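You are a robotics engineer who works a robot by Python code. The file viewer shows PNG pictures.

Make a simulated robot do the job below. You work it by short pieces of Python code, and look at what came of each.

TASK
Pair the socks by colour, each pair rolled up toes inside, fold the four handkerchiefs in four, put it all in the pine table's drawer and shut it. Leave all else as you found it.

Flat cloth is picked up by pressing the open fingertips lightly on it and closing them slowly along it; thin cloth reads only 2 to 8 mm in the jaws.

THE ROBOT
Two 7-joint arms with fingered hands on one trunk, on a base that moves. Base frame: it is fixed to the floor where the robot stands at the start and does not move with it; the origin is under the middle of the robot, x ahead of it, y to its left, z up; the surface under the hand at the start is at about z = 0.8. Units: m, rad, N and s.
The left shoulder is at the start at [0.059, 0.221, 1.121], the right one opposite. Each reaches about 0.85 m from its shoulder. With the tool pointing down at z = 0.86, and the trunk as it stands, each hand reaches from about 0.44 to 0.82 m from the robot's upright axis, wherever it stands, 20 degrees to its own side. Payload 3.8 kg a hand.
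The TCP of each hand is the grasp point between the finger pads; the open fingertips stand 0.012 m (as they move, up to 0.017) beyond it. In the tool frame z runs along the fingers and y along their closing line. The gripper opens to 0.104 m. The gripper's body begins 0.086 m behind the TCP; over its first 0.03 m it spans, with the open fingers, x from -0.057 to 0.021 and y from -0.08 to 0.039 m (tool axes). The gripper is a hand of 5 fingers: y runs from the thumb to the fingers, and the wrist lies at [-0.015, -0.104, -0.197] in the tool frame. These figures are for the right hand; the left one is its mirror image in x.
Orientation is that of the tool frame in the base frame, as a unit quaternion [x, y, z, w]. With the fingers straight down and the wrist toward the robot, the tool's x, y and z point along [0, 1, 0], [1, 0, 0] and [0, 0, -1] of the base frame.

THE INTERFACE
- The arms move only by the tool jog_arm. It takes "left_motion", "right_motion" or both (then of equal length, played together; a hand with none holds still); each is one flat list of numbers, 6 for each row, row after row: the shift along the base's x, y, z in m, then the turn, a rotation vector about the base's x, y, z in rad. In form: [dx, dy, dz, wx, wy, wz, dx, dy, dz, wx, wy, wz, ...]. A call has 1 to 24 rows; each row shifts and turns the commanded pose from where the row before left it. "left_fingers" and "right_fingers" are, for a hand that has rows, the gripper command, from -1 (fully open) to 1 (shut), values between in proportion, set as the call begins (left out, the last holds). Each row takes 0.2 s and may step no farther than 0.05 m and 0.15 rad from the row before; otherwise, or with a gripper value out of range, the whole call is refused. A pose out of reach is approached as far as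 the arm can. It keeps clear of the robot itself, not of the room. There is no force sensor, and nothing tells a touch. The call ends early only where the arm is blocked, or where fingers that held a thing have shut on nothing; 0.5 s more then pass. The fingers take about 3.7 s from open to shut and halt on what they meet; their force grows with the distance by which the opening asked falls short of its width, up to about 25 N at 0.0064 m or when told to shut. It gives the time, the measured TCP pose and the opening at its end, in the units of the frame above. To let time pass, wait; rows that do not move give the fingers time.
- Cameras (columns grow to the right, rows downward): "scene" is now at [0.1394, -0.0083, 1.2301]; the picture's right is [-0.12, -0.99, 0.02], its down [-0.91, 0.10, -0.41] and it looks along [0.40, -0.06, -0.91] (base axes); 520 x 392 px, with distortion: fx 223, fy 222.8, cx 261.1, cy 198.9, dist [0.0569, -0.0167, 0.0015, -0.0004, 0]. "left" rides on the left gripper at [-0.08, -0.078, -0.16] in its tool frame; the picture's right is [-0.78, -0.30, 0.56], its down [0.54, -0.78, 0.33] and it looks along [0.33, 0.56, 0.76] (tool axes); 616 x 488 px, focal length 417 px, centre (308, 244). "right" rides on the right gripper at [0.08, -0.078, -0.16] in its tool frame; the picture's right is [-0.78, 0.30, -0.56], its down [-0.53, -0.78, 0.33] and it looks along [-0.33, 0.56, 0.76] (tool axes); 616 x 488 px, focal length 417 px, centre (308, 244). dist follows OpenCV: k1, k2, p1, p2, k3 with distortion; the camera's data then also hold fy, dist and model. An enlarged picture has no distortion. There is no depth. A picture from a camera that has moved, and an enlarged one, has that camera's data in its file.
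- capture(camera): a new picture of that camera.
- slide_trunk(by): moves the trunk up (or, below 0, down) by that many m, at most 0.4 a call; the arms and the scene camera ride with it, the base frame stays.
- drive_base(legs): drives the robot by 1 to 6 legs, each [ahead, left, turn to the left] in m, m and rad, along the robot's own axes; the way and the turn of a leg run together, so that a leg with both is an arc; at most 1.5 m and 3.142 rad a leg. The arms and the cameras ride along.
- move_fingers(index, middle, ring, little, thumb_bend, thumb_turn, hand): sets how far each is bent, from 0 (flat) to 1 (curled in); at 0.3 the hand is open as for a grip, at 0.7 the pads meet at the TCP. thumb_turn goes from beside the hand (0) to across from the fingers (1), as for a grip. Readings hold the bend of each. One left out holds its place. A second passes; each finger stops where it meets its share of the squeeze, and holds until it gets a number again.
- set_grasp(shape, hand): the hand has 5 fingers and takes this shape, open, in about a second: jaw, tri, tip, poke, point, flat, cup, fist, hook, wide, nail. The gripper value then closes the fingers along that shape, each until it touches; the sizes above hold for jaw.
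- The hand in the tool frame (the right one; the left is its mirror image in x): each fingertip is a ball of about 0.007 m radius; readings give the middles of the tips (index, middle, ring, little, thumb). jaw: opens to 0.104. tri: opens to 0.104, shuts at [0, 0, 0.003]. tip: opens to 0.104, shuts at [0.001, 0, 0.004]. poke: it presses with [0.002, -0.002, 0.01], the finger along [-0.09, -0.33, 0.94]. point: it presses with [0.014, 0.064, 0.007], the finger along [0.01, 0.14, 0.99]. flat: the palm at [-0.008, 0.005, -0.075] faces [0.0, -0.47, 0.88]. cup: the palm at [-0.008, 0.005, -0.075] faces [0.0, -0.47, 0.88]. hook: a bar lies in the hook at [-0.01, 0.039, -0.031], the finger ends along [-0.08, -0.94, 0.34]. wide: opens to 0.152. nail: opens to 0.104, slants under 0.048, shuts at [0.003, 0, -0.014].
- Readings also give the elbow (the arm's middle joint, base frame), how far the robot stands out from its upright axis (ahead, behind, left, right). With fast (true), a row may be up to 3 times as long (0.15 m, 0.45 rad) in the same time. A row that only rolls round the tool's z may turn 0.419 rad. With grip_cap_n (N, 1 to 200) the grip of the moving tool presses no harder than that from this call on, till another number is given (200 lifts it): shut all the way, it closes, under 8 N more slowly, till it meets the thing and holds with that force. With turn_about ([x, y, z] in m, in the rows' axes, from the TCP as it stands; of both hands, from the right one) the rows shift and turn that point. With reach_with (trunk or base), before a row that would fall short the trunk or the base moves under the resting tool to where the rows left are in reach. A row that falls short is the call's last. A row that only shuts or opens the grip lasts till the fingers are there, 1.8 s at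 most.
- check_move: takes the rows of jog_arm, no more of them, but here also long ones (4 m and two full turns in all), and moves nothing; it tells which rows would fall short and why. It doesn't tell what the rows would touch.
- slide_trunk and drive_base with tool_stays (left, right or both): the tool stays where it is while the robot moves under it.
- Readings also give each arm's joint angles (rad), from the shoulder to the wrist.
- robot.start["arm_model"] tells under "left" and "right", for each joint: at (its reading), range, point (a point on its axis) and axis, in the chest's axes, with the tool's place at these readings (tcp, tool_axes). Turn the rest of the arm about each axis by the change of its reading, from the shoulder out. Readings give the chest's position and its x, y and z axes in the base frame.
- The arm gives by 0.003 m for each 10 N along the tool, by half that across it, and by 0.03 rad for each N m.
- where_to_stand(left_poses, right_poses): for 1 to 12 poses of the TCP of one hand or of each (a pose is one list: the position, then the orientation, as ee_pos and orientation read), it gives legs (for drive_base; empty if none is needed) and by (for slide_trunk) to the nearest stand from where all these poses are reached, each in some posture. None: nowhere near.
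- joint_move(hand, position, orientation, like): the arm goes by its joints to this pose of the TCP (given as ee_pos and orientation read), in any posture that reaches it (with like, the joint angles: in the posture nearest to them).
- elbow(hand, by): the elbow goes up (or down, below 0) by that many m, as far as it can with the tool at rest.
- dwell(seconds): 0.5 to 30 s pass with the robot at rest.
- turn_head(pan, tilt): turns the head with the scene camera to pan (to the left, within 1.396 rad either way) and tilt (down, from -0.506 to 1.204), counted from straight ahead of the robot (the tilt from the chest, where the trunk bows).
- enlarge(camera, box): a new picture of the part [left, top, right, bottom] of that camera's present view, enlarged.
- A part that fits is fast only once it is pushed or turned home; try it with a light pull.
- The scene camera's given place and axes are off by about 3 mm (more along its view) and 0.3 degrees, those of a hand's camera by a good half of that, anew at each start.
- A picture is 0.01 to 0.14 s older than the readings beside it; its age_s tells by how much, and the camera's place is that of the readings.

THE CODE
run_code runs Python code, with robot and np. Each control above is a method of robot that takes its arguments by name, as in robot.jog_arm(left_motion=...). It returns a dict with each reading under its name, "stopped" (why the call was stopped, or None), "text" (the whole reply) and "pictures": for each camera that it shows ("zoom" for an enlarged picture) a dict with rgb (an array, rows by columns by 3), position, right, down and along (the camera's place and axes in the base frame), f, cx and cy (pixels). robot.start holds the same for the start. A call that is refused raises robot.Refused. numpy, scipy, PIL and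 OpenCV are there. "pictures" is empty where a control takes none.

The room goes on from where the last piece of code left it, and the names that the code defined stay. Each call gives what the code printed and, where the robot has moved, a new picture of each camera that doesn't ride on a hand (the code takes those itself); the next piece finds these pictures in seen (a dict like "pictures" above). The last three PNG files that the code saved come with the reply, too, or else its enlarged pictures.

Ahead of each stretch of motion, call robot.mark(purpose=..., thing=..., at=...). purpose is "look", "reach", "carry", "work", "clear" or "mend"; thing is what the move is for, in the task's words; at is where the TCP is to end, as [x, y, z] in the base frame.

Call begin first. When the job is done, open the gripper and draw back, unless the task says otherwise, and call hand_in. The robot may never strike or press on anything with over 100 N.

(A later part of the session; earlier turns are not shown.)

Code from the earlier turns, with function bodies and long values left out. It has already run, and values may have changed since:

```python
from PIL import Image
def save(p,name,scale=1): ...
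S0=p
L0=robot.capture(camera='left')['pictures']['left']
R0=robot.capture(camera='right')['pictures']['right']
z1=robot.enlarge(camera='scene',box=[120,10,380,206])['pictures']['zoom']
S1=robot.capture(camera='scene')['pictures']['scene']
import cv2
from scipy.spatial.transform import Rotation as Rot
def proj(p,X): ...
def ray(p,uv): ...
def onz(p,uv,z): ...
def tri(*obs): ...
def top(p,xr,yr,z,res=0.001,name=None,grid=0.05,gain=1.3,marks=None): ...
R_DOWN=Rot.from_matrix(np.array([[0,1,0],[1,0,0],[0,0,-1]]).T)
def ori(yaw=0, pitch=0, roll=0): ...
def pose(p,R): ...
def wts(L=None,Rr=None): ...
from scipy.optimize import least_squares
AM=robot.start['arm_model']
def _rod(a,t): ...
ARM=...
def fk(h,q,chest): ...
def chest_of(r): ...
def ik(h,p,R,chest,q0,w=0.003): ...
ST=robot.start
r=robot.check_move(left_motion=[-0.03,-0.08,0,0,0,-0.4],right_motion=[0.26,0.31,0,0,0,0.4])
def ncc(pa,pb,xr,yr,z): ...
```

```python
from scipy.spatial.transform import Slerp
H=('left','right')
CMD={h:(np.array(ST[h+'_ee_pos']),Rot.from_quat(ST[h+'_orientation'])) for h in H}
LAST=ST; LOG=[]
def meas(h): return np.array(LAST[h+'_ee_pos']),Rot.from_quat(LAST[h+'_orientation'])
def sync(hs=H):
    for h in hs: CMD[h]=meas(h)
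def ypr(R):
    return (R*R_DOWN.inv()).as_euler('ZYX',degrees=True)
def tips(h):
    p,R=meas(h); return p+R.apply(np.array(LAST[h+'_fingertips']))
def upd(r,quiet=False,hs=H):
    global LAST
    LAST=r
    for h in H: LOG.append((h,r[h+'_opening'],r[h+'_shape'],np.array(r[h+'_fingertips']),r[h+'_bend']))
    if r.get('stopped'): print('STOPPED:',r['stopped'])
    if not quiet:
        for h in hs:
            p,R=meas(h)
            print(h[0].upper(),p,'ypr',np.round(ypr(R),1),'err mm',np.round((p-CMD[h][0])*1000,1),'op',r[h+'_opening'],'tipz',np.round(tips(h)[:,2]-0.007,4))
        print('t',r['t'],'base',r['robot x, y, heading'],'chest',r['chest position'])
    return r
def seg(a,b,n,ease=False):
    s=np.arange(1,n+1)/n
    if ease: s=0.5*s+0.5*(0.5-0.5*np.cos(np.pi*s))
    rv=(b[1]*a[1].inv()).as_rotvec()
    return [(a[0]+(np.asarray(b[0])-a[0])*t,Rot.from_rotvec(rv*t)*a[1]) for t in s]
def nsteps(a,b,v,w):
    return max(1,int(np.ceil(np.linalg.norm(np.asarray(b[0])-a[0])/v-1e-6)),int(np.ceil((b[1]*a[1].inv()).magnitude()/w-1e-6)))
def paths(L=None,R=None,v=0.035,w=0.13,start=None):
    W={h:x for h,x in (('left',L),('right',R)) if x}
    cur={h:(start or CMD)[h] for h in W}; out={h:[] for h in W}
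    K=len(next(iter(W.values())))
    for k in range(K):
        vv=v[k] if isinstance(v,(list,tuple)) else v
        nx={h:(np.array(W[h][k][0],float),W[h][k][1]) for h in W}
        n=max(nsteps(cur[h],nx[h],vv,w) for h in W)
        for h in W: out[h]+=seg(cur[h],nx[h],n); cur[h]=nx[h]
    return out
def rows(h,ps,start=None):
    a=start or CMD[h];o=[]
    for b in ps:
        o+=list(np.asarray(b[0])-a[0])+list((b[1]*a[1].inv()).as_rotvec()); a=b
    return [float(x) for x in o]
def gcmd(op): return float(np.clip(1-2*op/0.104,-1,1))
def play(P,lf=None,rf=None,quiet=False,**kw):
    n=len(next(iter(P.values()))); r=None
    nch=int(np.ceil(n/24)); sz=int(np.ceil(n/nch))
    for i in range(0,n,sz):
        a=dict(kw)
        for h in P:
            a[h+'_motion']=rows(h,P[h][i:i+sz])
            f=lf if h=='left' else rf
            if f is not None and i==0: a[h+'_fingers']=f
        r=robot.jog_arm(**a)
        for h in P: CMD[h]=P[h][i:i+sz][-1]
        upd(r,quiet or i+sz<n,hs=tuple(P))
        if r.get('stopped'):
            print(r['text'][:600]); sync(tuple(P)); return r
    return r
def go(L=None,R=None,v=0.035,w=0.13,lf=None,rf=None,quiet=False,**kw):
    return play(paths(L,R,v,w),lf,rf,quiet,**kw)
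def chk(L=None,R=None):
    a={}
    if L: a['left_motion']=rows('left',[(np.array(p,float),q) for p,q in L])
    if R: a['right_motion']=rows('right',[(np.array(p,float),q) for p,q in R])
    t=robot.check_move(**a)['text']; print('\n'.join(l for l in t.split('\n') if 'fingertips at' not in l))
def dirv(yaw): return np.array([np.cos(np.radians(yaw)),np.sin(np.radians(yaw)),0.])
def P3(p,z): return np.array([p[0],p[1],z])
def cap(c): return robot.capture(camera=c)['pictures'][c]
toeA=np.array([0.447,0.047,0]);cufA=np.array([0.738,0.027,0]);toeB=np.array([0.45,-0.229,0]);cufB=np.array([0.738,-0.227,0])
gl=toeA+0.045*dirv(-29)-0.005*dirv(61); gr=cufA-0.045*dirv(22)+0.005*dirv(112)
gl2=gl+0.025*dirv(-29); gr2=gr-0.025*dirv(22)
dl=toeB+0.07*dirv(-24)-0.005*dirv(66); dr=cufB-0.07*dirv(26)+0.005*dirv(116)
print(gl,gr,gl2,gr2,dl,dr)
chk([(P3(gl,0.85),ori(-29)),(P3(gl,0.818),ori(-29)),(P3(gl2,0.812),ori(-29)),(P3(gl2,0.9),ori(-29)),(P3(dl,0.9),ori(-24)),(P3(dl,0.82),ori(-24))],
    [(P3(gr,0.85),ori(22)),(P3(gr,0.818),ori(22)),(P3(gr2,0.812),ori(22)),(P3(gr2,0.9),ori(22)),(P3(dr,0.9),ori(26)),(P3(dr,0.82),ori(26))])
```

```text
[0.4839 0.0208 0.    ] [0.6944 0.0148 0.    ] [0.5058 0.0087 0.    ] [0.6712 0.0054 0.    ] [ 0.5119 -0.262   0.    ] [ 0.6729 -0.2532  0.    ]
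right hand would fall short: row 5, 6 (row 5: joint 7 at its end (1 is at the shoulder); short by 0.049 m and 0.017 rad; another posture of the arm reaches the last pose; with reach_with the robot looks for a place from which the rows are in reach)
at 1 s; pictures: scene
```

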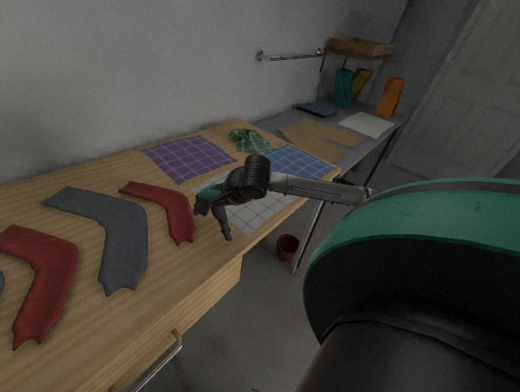

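```python
CH=chest_of(LAST)
qL=np.array(LAST['left_joint angles']);qR=np.array(LAST['right_joint angles'])
rng=np.random.default_rng(0)
def sols(h,p,R,chest,n=24):
    out=[]
    for i in range(n):
        m=ARM[h];q0=rng.uniform(m['rng'][:,0],m['rng'][:,1])*0.8
        q,e=ik(h,np.array(p),R,chest,q0,w=0.0003)
        if e<0.002: out.append(q)
    return out
for p,R in [(P3(gr,0.82),ori(22)),(P3(dr,0.82),ori(26))]:
    print(p)
    for q in sorted(sols('right',p,R,CH),key=lambda q:q[2]): print(np.round(q,2),np.round(fk('right',q,CH)[2][3],2))
```

```text
[0.6944 0.0148 0.82  ]
[ 1.85  0.07 -2.21  0.91  1.72 -0.57  0.56] [ 0.35 -0.22  1.13]
[ 1.78  0.11 -2.06  0.91 -1.58  0.64 -2.57] [ 0.35 -0.23  1.12]
[ 1.63  0.16 -1.73  0.91  1.28 -0.78  0.54] [ 0.35 -0.24  1.08]
[ 1.62  0.16 -1.7   0.91 -1.89  0.79 -2.61] [ 0.35 -0.24  1.08]
[ 1.46  0.15 -1.37  0.91 -2.15  0.92 -2.69] [ 0.34 -0.24  1.04]
[ 1.37  0.13 -1.19  0.91  0.85 -0.98  0.39] [ 0.34 -0.23  1.02]
[ 1.26  0.06 -0.93  0.91  0.65 -1.06  0.29] [ 0.33 -0.22  1.  ]
[ 1.24  0.05 -0.87  0.91  0.6  -1.08  0.27] [ 0.32 -0.21  1.  ]
[ 1.22  0.03 -0.82  0.91 -2.58  1.09 -2.9 ] [ 0.32 -0.21  0.99]
[ 1.17 -0.02 -0.69  0.91  0.45 -1.12  0.18] [ 0.32 -0.2   0.98]
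[ 1.16 -0.04 -0.65  0.91  0.42 -1.13  0.17] [ 0.31 -0.19  0.98]
[ 1.06 -0.22 -0.27  0.91  0.09 -1.17 -0.03] [ 0.3  -0.15  0.97]
[ 1.06 -0.23 -0.25  0.91  0.08 -1.17 -0.04] [ 0.3  -0.15  0.96]
[ 1.04 -0.37  0.02  0.91 -0.15 -1.17 -0.18] [ 0.29 -0.12  0.97]
[ 0.6729 -0.2532  0.82  ]
[ 1.93  0.71 -2.24  1.21 -1.1   0.49  2.97] [ 0.29 -0.39  1.15]
[ 1.63  0.81 -1.7   1.21  1.62 -0.7  -0.07] [ 0.28 -0.41  1.09]
[ 1.48  0.81 -1.46  1.21  1.48 -0.79 -0.07] [ 0.28 -0.41  1.07]
[ 1.4   0.8  -1.33  1.21  1.4  -0.84 -0.08] [ 0.27 -0.41  1.05]
[ 1.29  0.77 -1.13  1.21  1.29 -0.92 -0.11] [ 0.27 -0.4   1.03]
[ 1.27  0.76 -1.09  1.21  1.27 -0.93 -0.11] [ 0.27 -0.4   1.03]
[ 1.16  0.71 -0.9   1.21  1.16 -1.01 -0.15] [ 0.27 -0.39  1.01]
[ 1.11  0.68 -0.8   1.21 -2.04  1.05  2.97] [ 0.27 -0.39  0.99]
[ 1.02  0.59 -0.58  1.21 -2.18  1.14  2.91] [ 0.26 -0.37  0.97]
[ 0.94  0.44 -0.33  1.21  0.78 -1.25 -0.33] [ 0.26 -0.34  0.95]
[ 0.93  0.41 -0.28  1.21 -2.41  1.27  2.79] [ 0.27 -0.33  0.94]
[ 0.91  0.07  0.19  1.21 -2.83  1.42  2.52] [ 0.28 -0.25  0.92]
[-1.08  2.54  0.63  1.21 -0.72  0.39  2.78] [ 0.3  -0.37  1.18]
[-1.08  2.54  0.63  1.21 -0.72  0.39  2.78] [ 0.3  -0.37  1.18]
[-1.12  2.49  0.73  1.21  2.26 -0.42 -0.27] [ 0.3  -0.38  1.17]
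[ 1.2  -0.37  0.97  1.21 -0.39 -1.4  -1.1 ] [ 0.31 -0.14  0.99]
[ 1.2  -0.37  0.97  1.21  2.75  1.4   2.04] [ 0.31 -0.14  0.99]
[ 1.2  -0.37  0.97  1.21  2.75  1.4   2.04] [ 0.31 -0.14  0.99]
[ 1.9  -0.37  2.18  1.21 -1.2  -0.98 -1.54] [ 0.34 -0.14  1.15]
[ 2.07 -0.21  2.54  1.21  1.65  0.78  1.55] [ 0.34 -0.18  1.19]
at 1 s; pictures: none, as the robot has not moved
```

```python
robot.mark(purpose='reach',thing='red sock',at=[0.694,0.015,0.85])
upd(robot.turn_head(pan=-0.2,tilt=0.8),True)
go(L=[([0.49,0.09,0.87],ori(-15))],R=[([0.47,-0.28,0.92],ori(0))],lf=gcmd(0.052),rf=gcmd(0.052))
pt=np.array([0.62,-0.12,0.92]); q,e=ik('right',pt,ori(18),chest_of(LAST),np.array([1.2,0.5,-0.9,1.4,0.9,-1.1,0.2])); print(q,e)
r=robot.joint_move(hand='right',position=pt.tolist(),orientation=ori(18).as_quat().tolist(),like=q.tolist())
CMD['right']=(pt,ori(18)); upd(r); print(r['right_joint angles'])
go(L=[(P3(gl,0.845),ori(-29))],R=[(P3(gr,0.845),ori(22))])
for h in H: print(LAST[h+'_fingertips'],LAST[h+'_bend'],LAST[h+'_joint angles'])
L1=cap('left');R1=cap('right');save(L1,'l.png',1.5);save(R1,'r.png',1.5)
```

```text
L [0.4901 0.0897 0.8698] ypr [-14.8  -0.3   0. ] err mm [ 0.1 -0.3 -0.2] op 0.0487 tipz [0.8587 0.8579 0.8634 0.8761 0.8598]
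R [ 0.4698 -0.2797  0.9203] ypr [-0.2  0.1  0.1] err mm [-0.2  0.3  0.3] op 0.0493 tipz [0.909  0.9094 0.9133 0.9249 0.9103]
t 4.1 base [-0.0017, 0.0004, 0.001] chest [0.0198, -0.0002, 1.1272]
[ 1.2216  0.6054 -0.8788  1.6276  0.8537 -1.3566  0.4545] 3.0718093034186894e-05
L [0.4902 0.0899 0.8698] ypr [-14.8  -0.3   0. ] err mm [ 0.2 -0.1 -0.2] op 0.0513 tipz [0.8587 0.8579 0.8634 0.8761 0.8587]
R [ 0.62   -0.1195  0.9194] ypr [18.1  0.1  0.2] err mm [ 0.   0.5 -0.6] op 0.0522 tipz [0.9089 0.9084 0.9123 0.924  0.9096]
t 8.8 base [-0.0017, 0.0004, 0.001] chest [0.0199, -0.0001, 1.1275]
[1.232, 0.611, -0.894, 1.625, 0.866, -1.349, 0.459]
L [0.4841 0.0204 0.8455] ypr [-29.1  -0.   -0.2] err mm [ 0.2 -0.4  0.5] op 0.0513 tipz [0.8342 0.8334 0.8388 0.8515 0.8346]
R [0.6944 0.0151 0.8449] ypr [22.2 -0.1  0.1] err mm [-0.   0.3 -0.1] op 0.0522 tipz [0.8346 0.834  0.838  0.8497 0.8349]
t 10.4 base [-0.0017, 0.0004, 0.001] chest [0.0196, -0.0003, 1.1275]
[[-0.0063, 0.0332, 0.0043], [0.0117, 0.033, 0.0051], [0.0276, 0.0338, -0.0004], [0.0419, 0.0356, -0.0131], [0.0007, -0.0326, 0.0039]] [0.5, 0.5, 0.5, 0.5, 0.5, 1.0] [0.974, 0.604, -1.0, 2.04, 0.653, -1.363, 0.639]
[[0.0056, 0.0324, 0.0034], [-0.0116, 0.0333, 0.0039], [-0.0271, 0.034, -0.0001], [-0.042, 0.0361, -0.0118], [0.0006, -0.0341, 0.0029]] [0.5, 0.5, 0.5, 0.5, 0.5, 1.0] [1.328, 0.101, -1.012, 0.944, 0.735, -1.084, 0.333]
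at 10 s; pictures: scene, l.png, r.png
```

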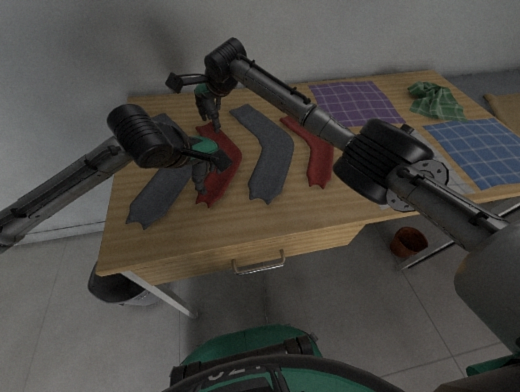

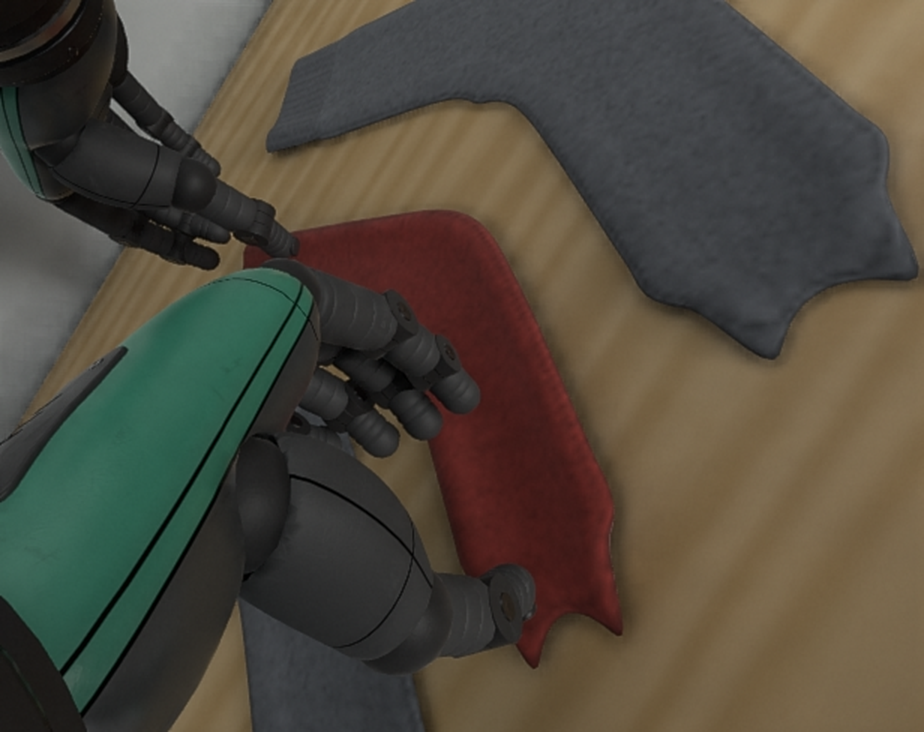

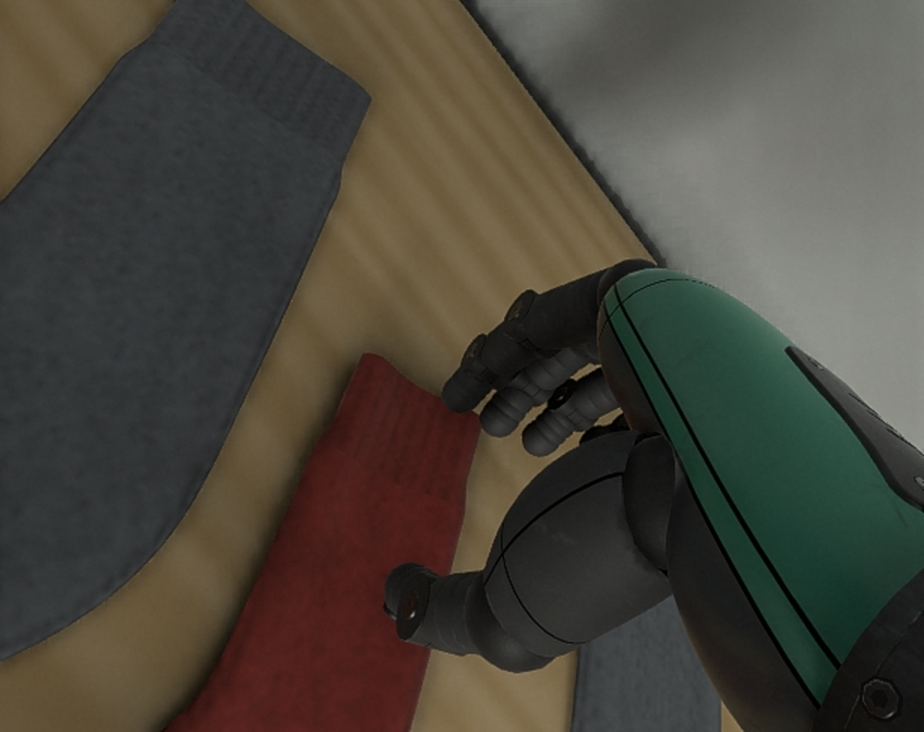

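```python
zs=np.arange(0.785,0.82,0.001)
for nm,pa,pb,xr,yr in [('wood L',L0,L1,(0.45,0.62),(-0.11,-0.06)),('redA L',L0,L1,(0.47,0.58),(-0.03,0.0)),('wood L1/z1',L1,z1,(0.39,0.5),(-0.06,-0.01)),('wood R1/z1',R1,z1,(0.76,0.86),(0.03,0.12)),('wood R0/L1',R0,L1,(0.40,0.44),(-0.2,-0.12))]:
    sc=[ncc(pa,pb,xr,yr,z) for z in zs]; print(nm,zs[np.argmax(sc)],max(sc))
print('toe',tri((L0,np.array([768,632])/1.5),(L1,np.array([534,667])/1.5)))
print('toe2',tri((L0,np.array([919,659])/1.5),(L1,np.array([621,634])/1.5)))
print('grey cuff',tri((L0,np.array([326,103])/1.5),(R1,np.array([371,97])/1.5)))
a=top(L1,(0.40,0.64),(-0.1,0.12),0.806,res=0.0004,marks=tips('left'),gain=1.6)
b=top(R1,(0.60,0.84),(-0.06,0.16),0.806,res=0.0004,marks=tips('right'),gain=1.6)
Image.fromarray(np.hstack([a[:595],b[:595]])).save('t0.png')
```

```text
wood L 0.788 -0.002970556563577207
redA L 0.8190000000000001 -0.1274072048442618
wood L1/z1 0.809 0.6162910258966535
wood R1/z1 0.793 0.1773228955197886
wood R0/L1 0.785 0.013922516630668898
toe (array([0.4517, 0.0626, 0.8044]), [0.0010569282776309575, 0.001056928277630951])
toe2 (array([0.4345, 0.0353, 0.8049]), [0.0009410117560312799, 0.0009410117560313954])
grey cuff (array([0.8193, 0.149 , 0.7995]), [0.006684188013665375, 0.006684188013665272])
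at 10 s; pictures: t0.png
```

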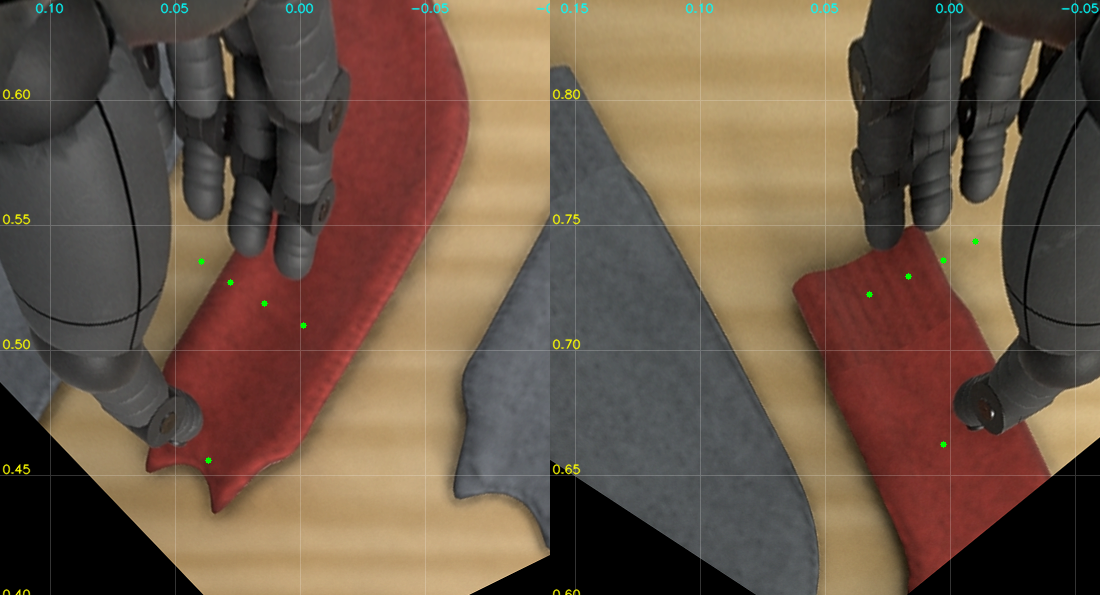

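```python
gl=gl+0.005*dirv(-29); gr=gr-0.004*dirv(22)+0.002*dirv(112)
robot.mark(purpose='reach',thing='red sock',at=P3(gr,0.812).tolist())
go(L=[(P3(gl,0.822),ori(-29)),(P3(gl,0.814),ori(-29))],R=[(P3(gr,0.822),ori(22)),(P3(gr,0.814),ori(22))],v=[0.012,0.004])
for h in H: print(LAST[h+'_fingertips'],LAST[h+'_bend'])
def both(name='h.png',s=1.0):
    global Lc,Rc
    Lc=cap('left');Rc=cap('right')
    im=np.hstack([Lc['rgb'],Rc['rgb']]).astype(float)*1.3
    im=Image.fromarray(np.clip(im,0,255).astype('uint8')); im.resize((int(im.width*s),int(im.height*s)),Image.LANCZOS).save(name)
both(s=1.2)
```

```text
L [0.488  0.0186 0.8149] ypr [-29.1  -0.   -0.2] err mm [-0.3  0.2  0.9] op 0.0513 tipz [0.8036 0.8028 0.8082 0.8209 0.804 ]
R [0.6905 0.0159 0.8178] ypr [22.  -0.6 -0.1] err mm [0.6 0.8 3.8] op 0.0519 tipz [0.8077 0.8077 0.8113 0.8231 0.8075]
t 11.5 base [-0.0017, 0.0004, 0.001] chest [0.0186, -0.0002, 1.1275]
[[-0.0063, 0.0332, 0.0043], [0.0117, 0.033, 0.0051], [0.0276, 0.0338, -0.0004], [0.0419, 0.0356, -0.0131], [0.0007, -0.0326, 0.0039]] [0.5, 0.5, 0.5, 0.5, 0.5, 1.0]
[[0.0056, 0.0324, 0.0034], [-0.0109, 0.0332, 0.0035], [-0.0271, 0.034, -0.0001], [-0.042, 0.0361, -0.0118], [0.0006, -0.0341, 0.0029]] [0.5, 0.5, 0.5, 0.5, 0.5, 1.0]
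at 11 s; pictures: scene, h.png
```

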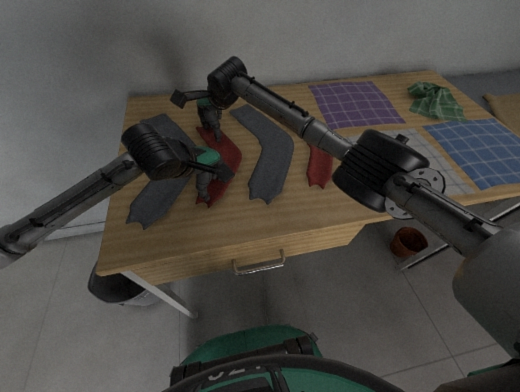

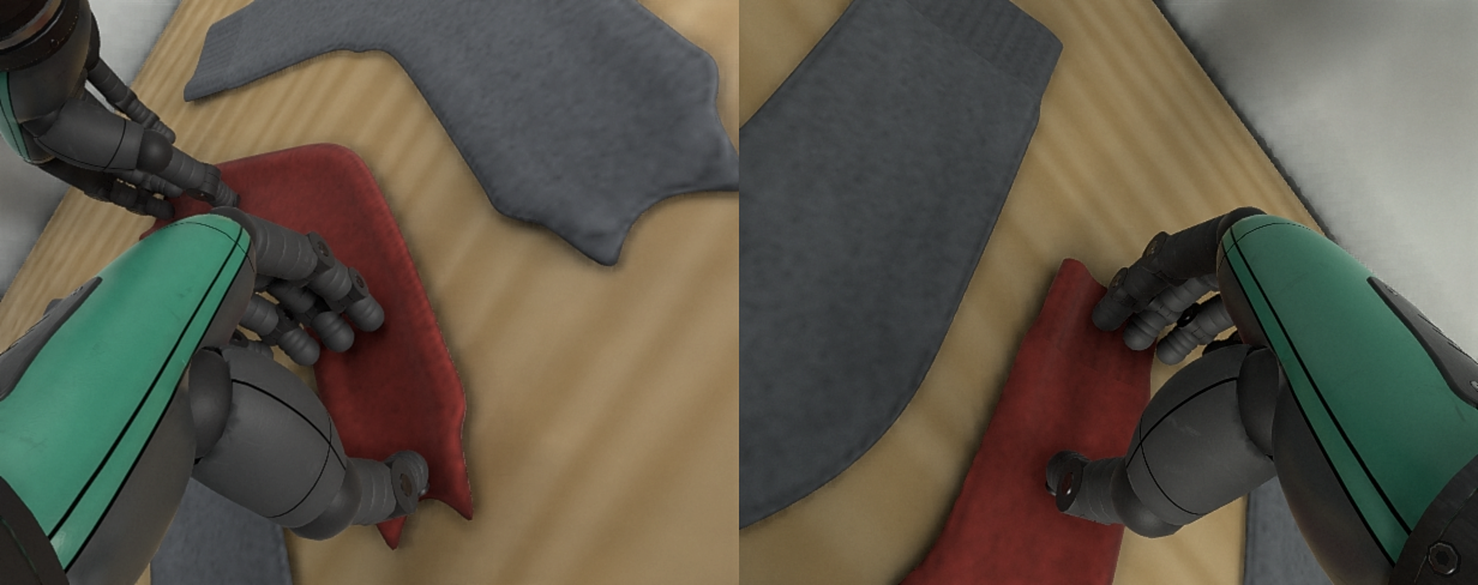

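```python
robot.mark(purpose='reach',thing='red sock',at=P3(gr-0.024*dirv(22),0.816).tolist())
gl2=gl+0.024*dirv(-29); gr2=gr-0.024*dirv(22)
a=(P3(gl2,0.8135),ori(-29)); b=(P3(gr2,0.816),ori(22))
r0=(P3(gr-0.002*dirv(22),0.816),ori(22))
P={'left':seg(CMD['left'],a,10)+[a]*2,'right':[r0]+seg(r0,b,9)+[b]*2}
play(P,lf=1,rf=1)
for h in H: print(LAST[h+'_fingertips'],LAST[h+'_bend'])
both(s=1.2)
def zoom(box,name='z.png',s=2,gain=1.4,c='scene'):
    z=robot.enlarge(camera=c,box=[int(x) for x in box])['pictures']['zoom']
    im=Image.fromarray(np.clip(z['rgb']*gain,0,255).astype('uint8')); im.resize((int(im.width*s),int(im.height*s)),Image.LANCZOS).save(name); return z
z=zoom([150,90,310,210])
```

```text
L [0.5088 0.0066 0.8148] ypr [-29.1  -0.   -0.2] err mm [-0.5 -0.2  1.3] op 0.0 tipz [0.8043 0.8044 0.8069 0.82   0.8039]
R [0.6669 0.0073 0.8182] ypr [22.2 -0.3 -0.1] err mm [-0.8  1.2  2.2] op 0.0 tipz [0.8066 0.8074 0.8096 0.8231 0.8062]
t 14.3 base [-0.0017, 0.0004, 0.001] chest [0.0189, 0.0001, 1.127]
[[-0.007, 0.0034, 0.0035], [0.0106, 0.0016, 0.0034], [0.0268, -0.0005, 0.0008], [0.0424, 0.0007, -0.0123], [0.0, -0.0103, 0.0039]] [0.7, 0.71, 0.72, 0.72, 0.7, 1.0]
[[0.0053, 0.0027, 0.0046], [-0.0116, 0.0033, 0.0038], [-0.0269, -0.0003, 0.0016], [-0.0426, 0.0012, -0.0118], [-0.0003, -0.0101, 0.0049]] [0.69, 0.71, 0.72, 0.72, 0.7, 1.0]
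at 15 s; pictures: scene, h.png, z.png
```

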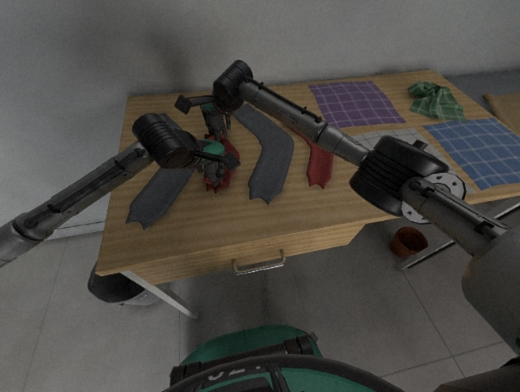

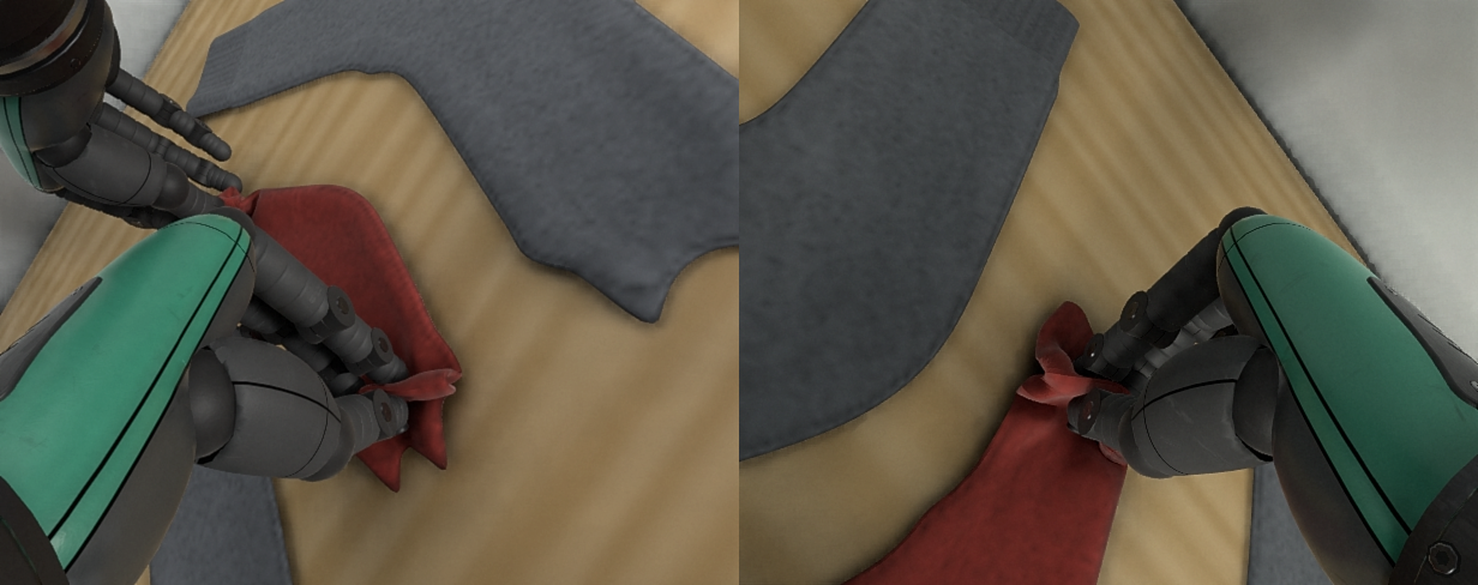

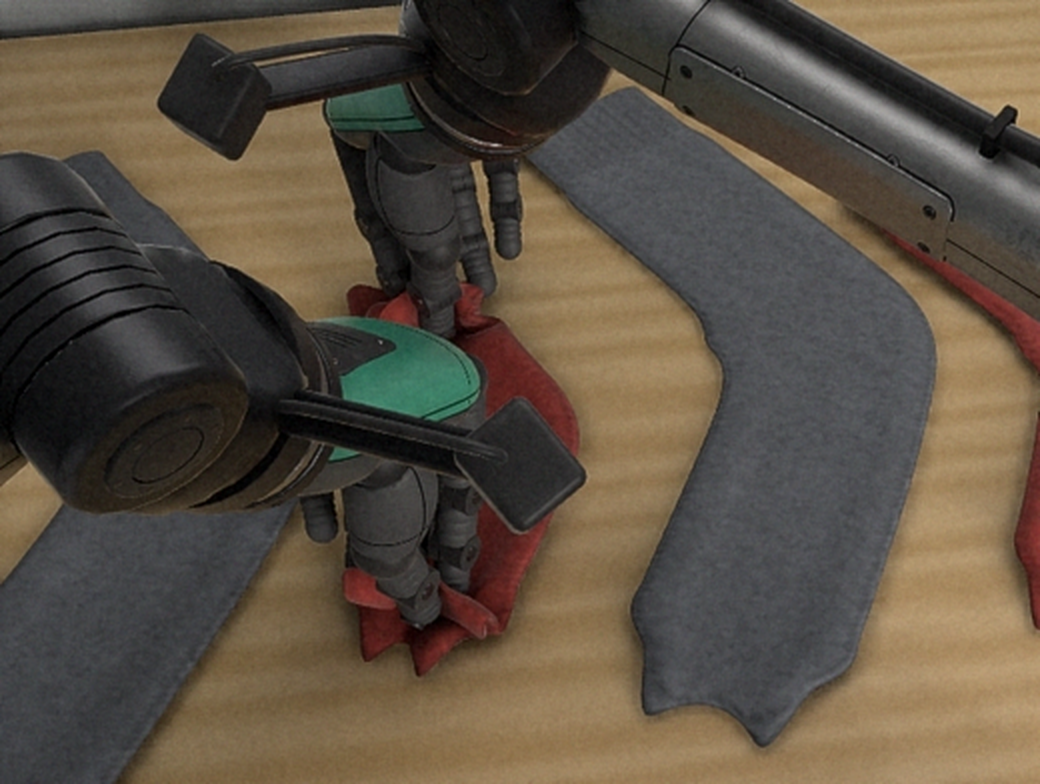

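```python
robot.mark(purpose='carry',thing='red sock',at=P3(dr,0.83).tolist())
go(L=[(P3(gl2,0.83),ori(-29)),(P3(gl2+[0,-0.02,0],0.885),ori(-29))],R=[(P3(gr2,0.833),ori(22)),(P3(gr2+[0,-0.02,0],0.888),ori(22))],v=[0.008,0.02])
both(s=1.2)
z=zoom([150,70,330,205])
```

```text
L [ 0.5094 -0.0132  0.8858] ypr [-29.1  -0.   -0.2] err mm [0.1 0.  0.8] op 0.0 tipz [0.8746 0.8754 0.8779 0.891  0.8753]
R [ 0.6672 -0.0136  0.8882] ypr [22.  -0.1 -0.1] err mm [-0.5  0.3  0.2] op 0.0 tipz [0.8758 0.8772 0.8796 0.8931 0.8767]
t 16.9 base [-0.0017, 0.0004, 0.001] chest [0.02, 0.0, 1.127]
at 18 s; pictures: scene, h.png, z.png
```

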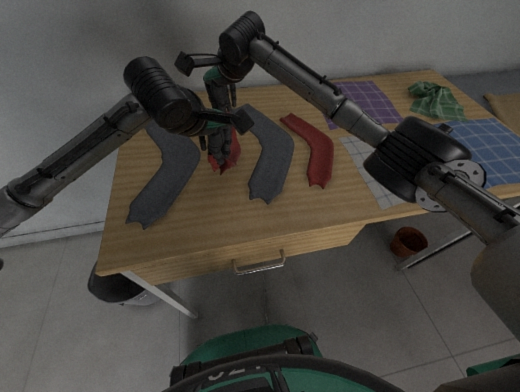

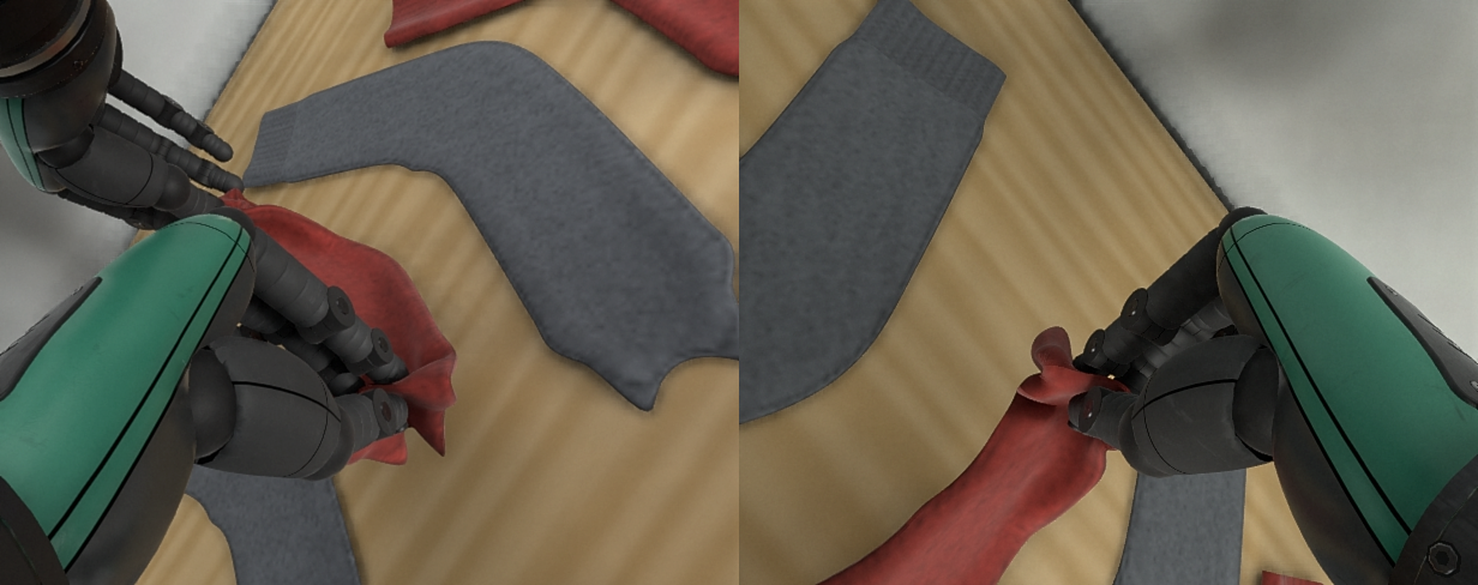

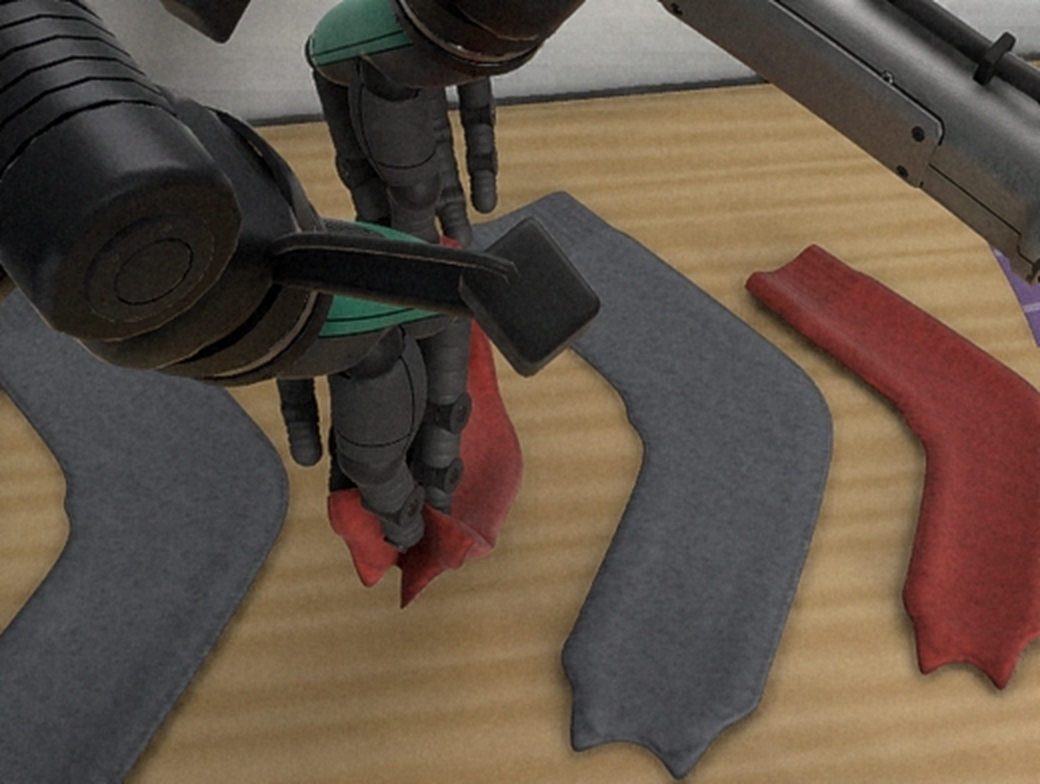

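```python
print(tri((Lc,np.array([403,266])/1.2),(z,np.array([523,462])/2)))
# rigid map from red A to red B
def rigid(a1,a2,b1,b2):
    th=np.arctan2(*(b2-b1)[1::-1])-np.arctan2(*(a2-a1)[1::-1]); R=Rot.from_euler('z',th)
    return (lambda p:R.apply(p-(a1+a2)/2)+(b1+b2)/2),np.degrees(th)
f,th=rigid(toeA,cufA,toeB,cufB); dl=f(gl2); dr=f(gr2); print(dl,dr,th, f(np.array([0.595,-0.066,0])))
o=np.array([0,-0.035,0])
L=[(P3(gl2+[0,-0.06,0],0.90),ori(-28)),(P3(dl+o,0.90),ori(-25))];R=[(P3(gr2+[0,-0.06,0],0.903),ori(23)),(P3(dr+o,0.903),ori(26))]
chk(L,R)
go(L,R,v=0.025)
both(s=1.2)
z=zoom([230,70,410,205])
```

```text
(array([ 0.5427, -0.0593,  0.8704]), [0.0005774463500705598, 0.0005774463500706273])
[ 0.5133 -0.2644  0.    ] [ 0.6713 -0.2531  0.    ] 4.329552441856831 [ 0.6043 -0.3305  0.    ]
left hand would fall short: row 2 (row 2: joint 2 at its end (1 is at the shoulder); short by 0.009 m and 0.0 rad; the last pose is in reach with the trunk moved by -0.1 m; with reach_with the robot looks for a place from which the rows are in reach)
L [ 0.5135 -0.2909  0.9006] ypr [-25.1  -0.1  -0.1] err mm [0.2 8.5 0.6] op 0.0 tipz [0.8894 0.8902 0.8928 0.9059 0.8901]
R [ 0.6714 -0.2879  0.9031] ypr [26.2  0.1  0.1] err mm [0.1 0.2 0.1] op 0.0 tipz [0.8907 0.8921 0.8945 0.9078 0.8916]
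t 24.4 base [-0.0017, 0.0004, 0.001] chest [0.0201, -0.0, 1.1261]
at 25 s; pictures: scene, h.png, z.png
```

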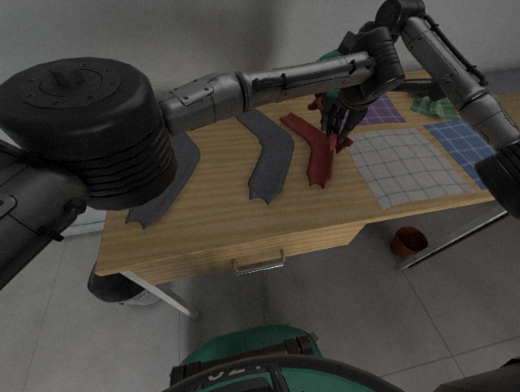

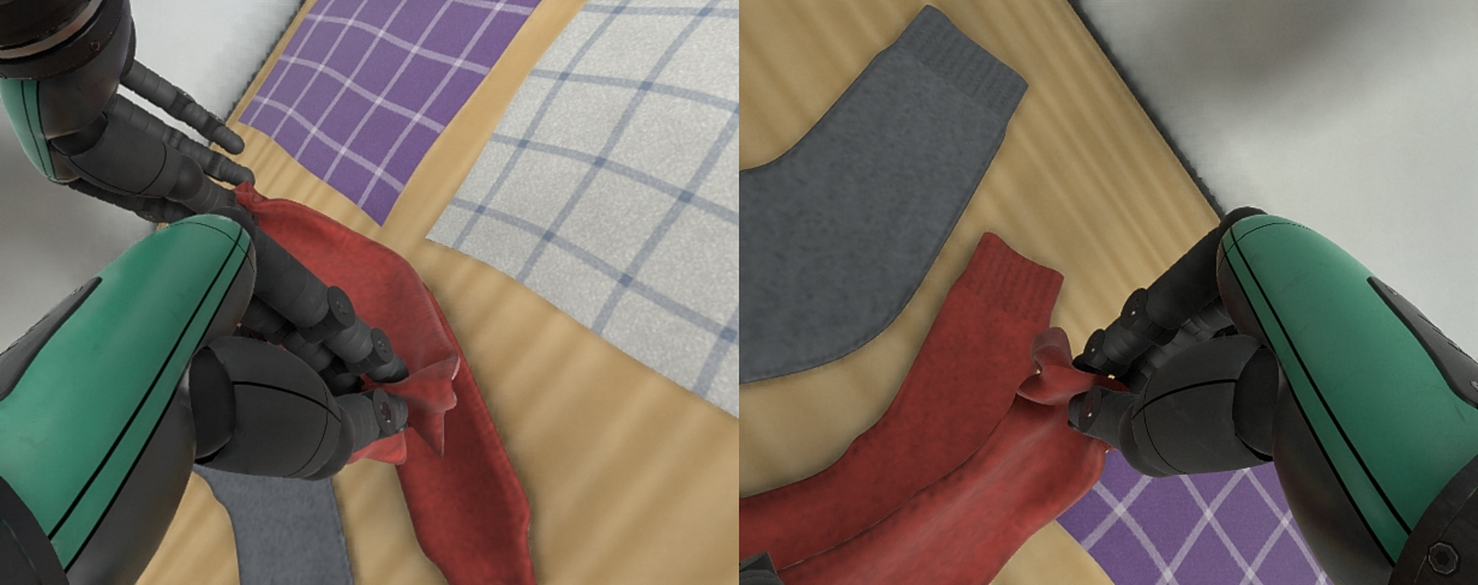

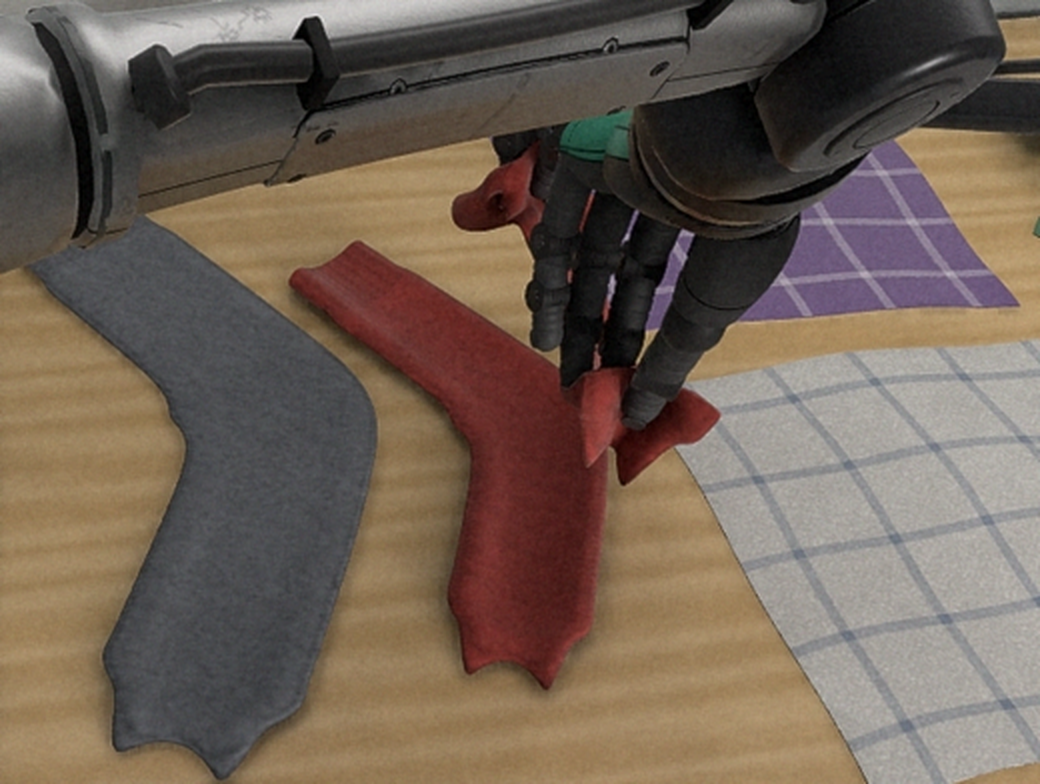

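```python
def ok(P):
    a={}
    for h in P:
        ps=P[h]; k=max(1,int(np.ceil(len(ps)/24))); sub=ps[k-1::k]
        if len(ps)%k: sub=sub+[ps[-1]]
        a[h+'_motion']=rows(h,sub[-24:])
    t=robot.check_move(**a)['text']
    if 'every row is in reach' in t: return True
    print('CHECK:','\n'.join(l for l in t.split('\n') if 'fingertips at' not in l)); return False
def go(L=None,R=None,v=0.035,w=0.13,lf=None,rf=None,quiet=False,force=False,**kw):
    P=paths(L,R,v,w)
    if not force and not ok(P): raise RuntimeError('out of reach')
    return play(P,lf,rf,quiet,**kw)
o=np.array([0,-0.018,0])
go([(P3(dl+o,0.855),ori(-25)),(P3(dl,0.829),ori(-25))],[(P3(dr+o,0.858),ori(26)),(P3(dr,0.832),ori(26))],v=[0.015,0.008])
both(s=1.2)
z=zoom([250,90,410,210])
```

```text
L [ 0.5141 -0.2553  0.8295] ypr [-25.1  -0.1  -0.1] err mm [0.8 9.1 0.5] op 0.0 tipz [0.8183 0.8191 0.8217 0.8348 0.819 ]
R [ 0.671  -0.2527  0.8324] ypr [26.2  0.1  0.2] err mm [-0.3  0.4  0.4] op 0.0 tipz [0.82   0.8214 0.8237 0.8371 0.8209]
t 31.7 base [-0.0017, 0.0004, 0.001] chest [0.0196, -0.0004, 1.1272]
at 32 s; pictures: scene, h.png, z.png
```

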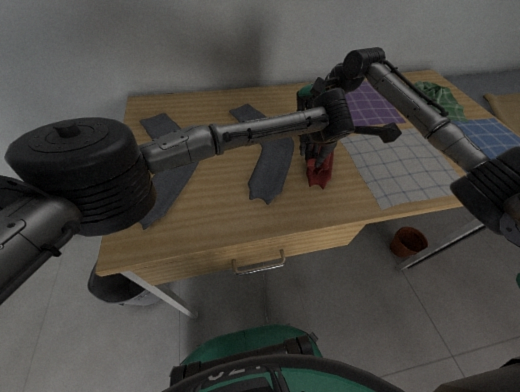

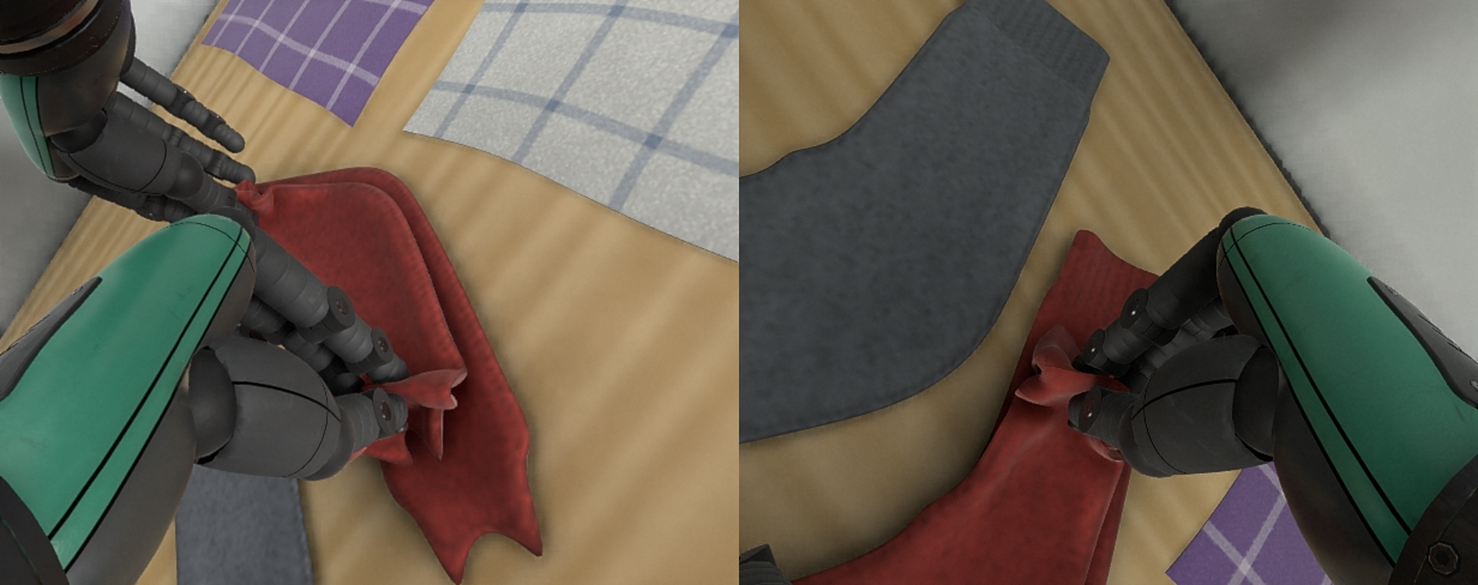

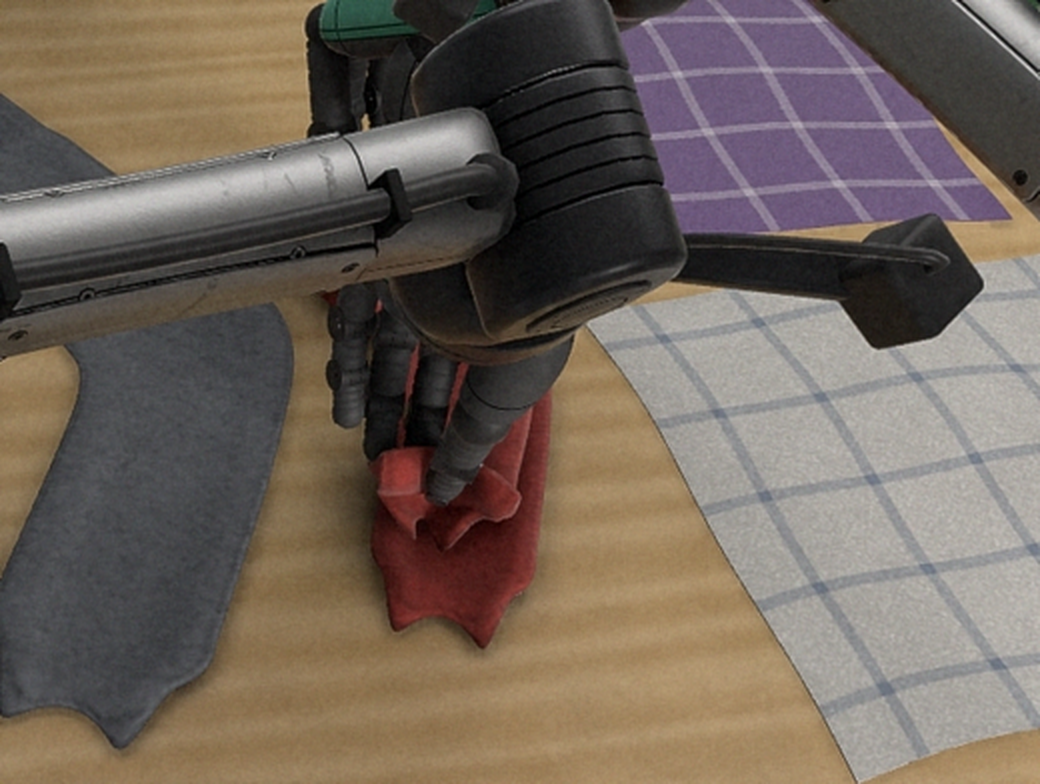

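```python
CMD['left']=(CMD['left'][0]+[0,0.0087,0],CMD['left'][1])
dr=dr+np.array([0,-0.003,0])
go([(P3(dl,0.8195),ori(-25))],[(P3(dr,0.8225),ori(26))],v=0.005)
robot.mark(purpose='clear',thing='red sock',at=P3(dr+0.026*dirv(26),0.88).tolist())
a=(P3(dl-0.027*dirv(-25),0.8195),ori(-25)); b=(P3(dr+0.027*dirv(26),0.8225),ori(26))
P={'left':seg(CMD['left'],a,10)+[a],'right':seg(CMD['right'],b,10)+[b]}
play(P,lf=gcmd(0.056),rf=gcmd(0.056))
both(s=1.2)
z=zoom([250,90,410,210])
```

```text
L [ 0.5138 -0.2642  0.8197] ypr [-25.1   0.1  -0.1] err mm [0.5 0.2 0.2] op 0.0 tipz [0.8082 0.8093 0.8119 0.8249 0.8092]
R [ 0.6716 -0.256   0.8228] ypr [26.1 -0.   0.2] err mm [0.3 0.1 0.3] op 0.0 tipz [0.8104 0.8118 0.8141 0.8275 0.8113]
t 37.4 base [-0.0017, 0.0004, 0.001] chest [0.0196, -0.0004, 1.1272]
L [ 0.4901 -0.2528  0.8195] ypr [-25.1  -0.1  -0.1] err mm [1.3 0.2 0. ] op 0.0545 tipz [0.8083 0.8082 0.813  0.8246 0.8094]
R [ 0.6954 -0.2439  0.823 ] ypr [26.2  0.1  0.1] err mm [-0.2  0.4  0.5] op 0.0554 tipz [0.8126 0.8119 0.8159 0.8284 0.8136]
t 39.9 base [-0.0017, 0.0004, 0.001] chest [0.0196, -0.0004, 1.1272]
at 40 s; pictures: scene, h.png, z.png
```

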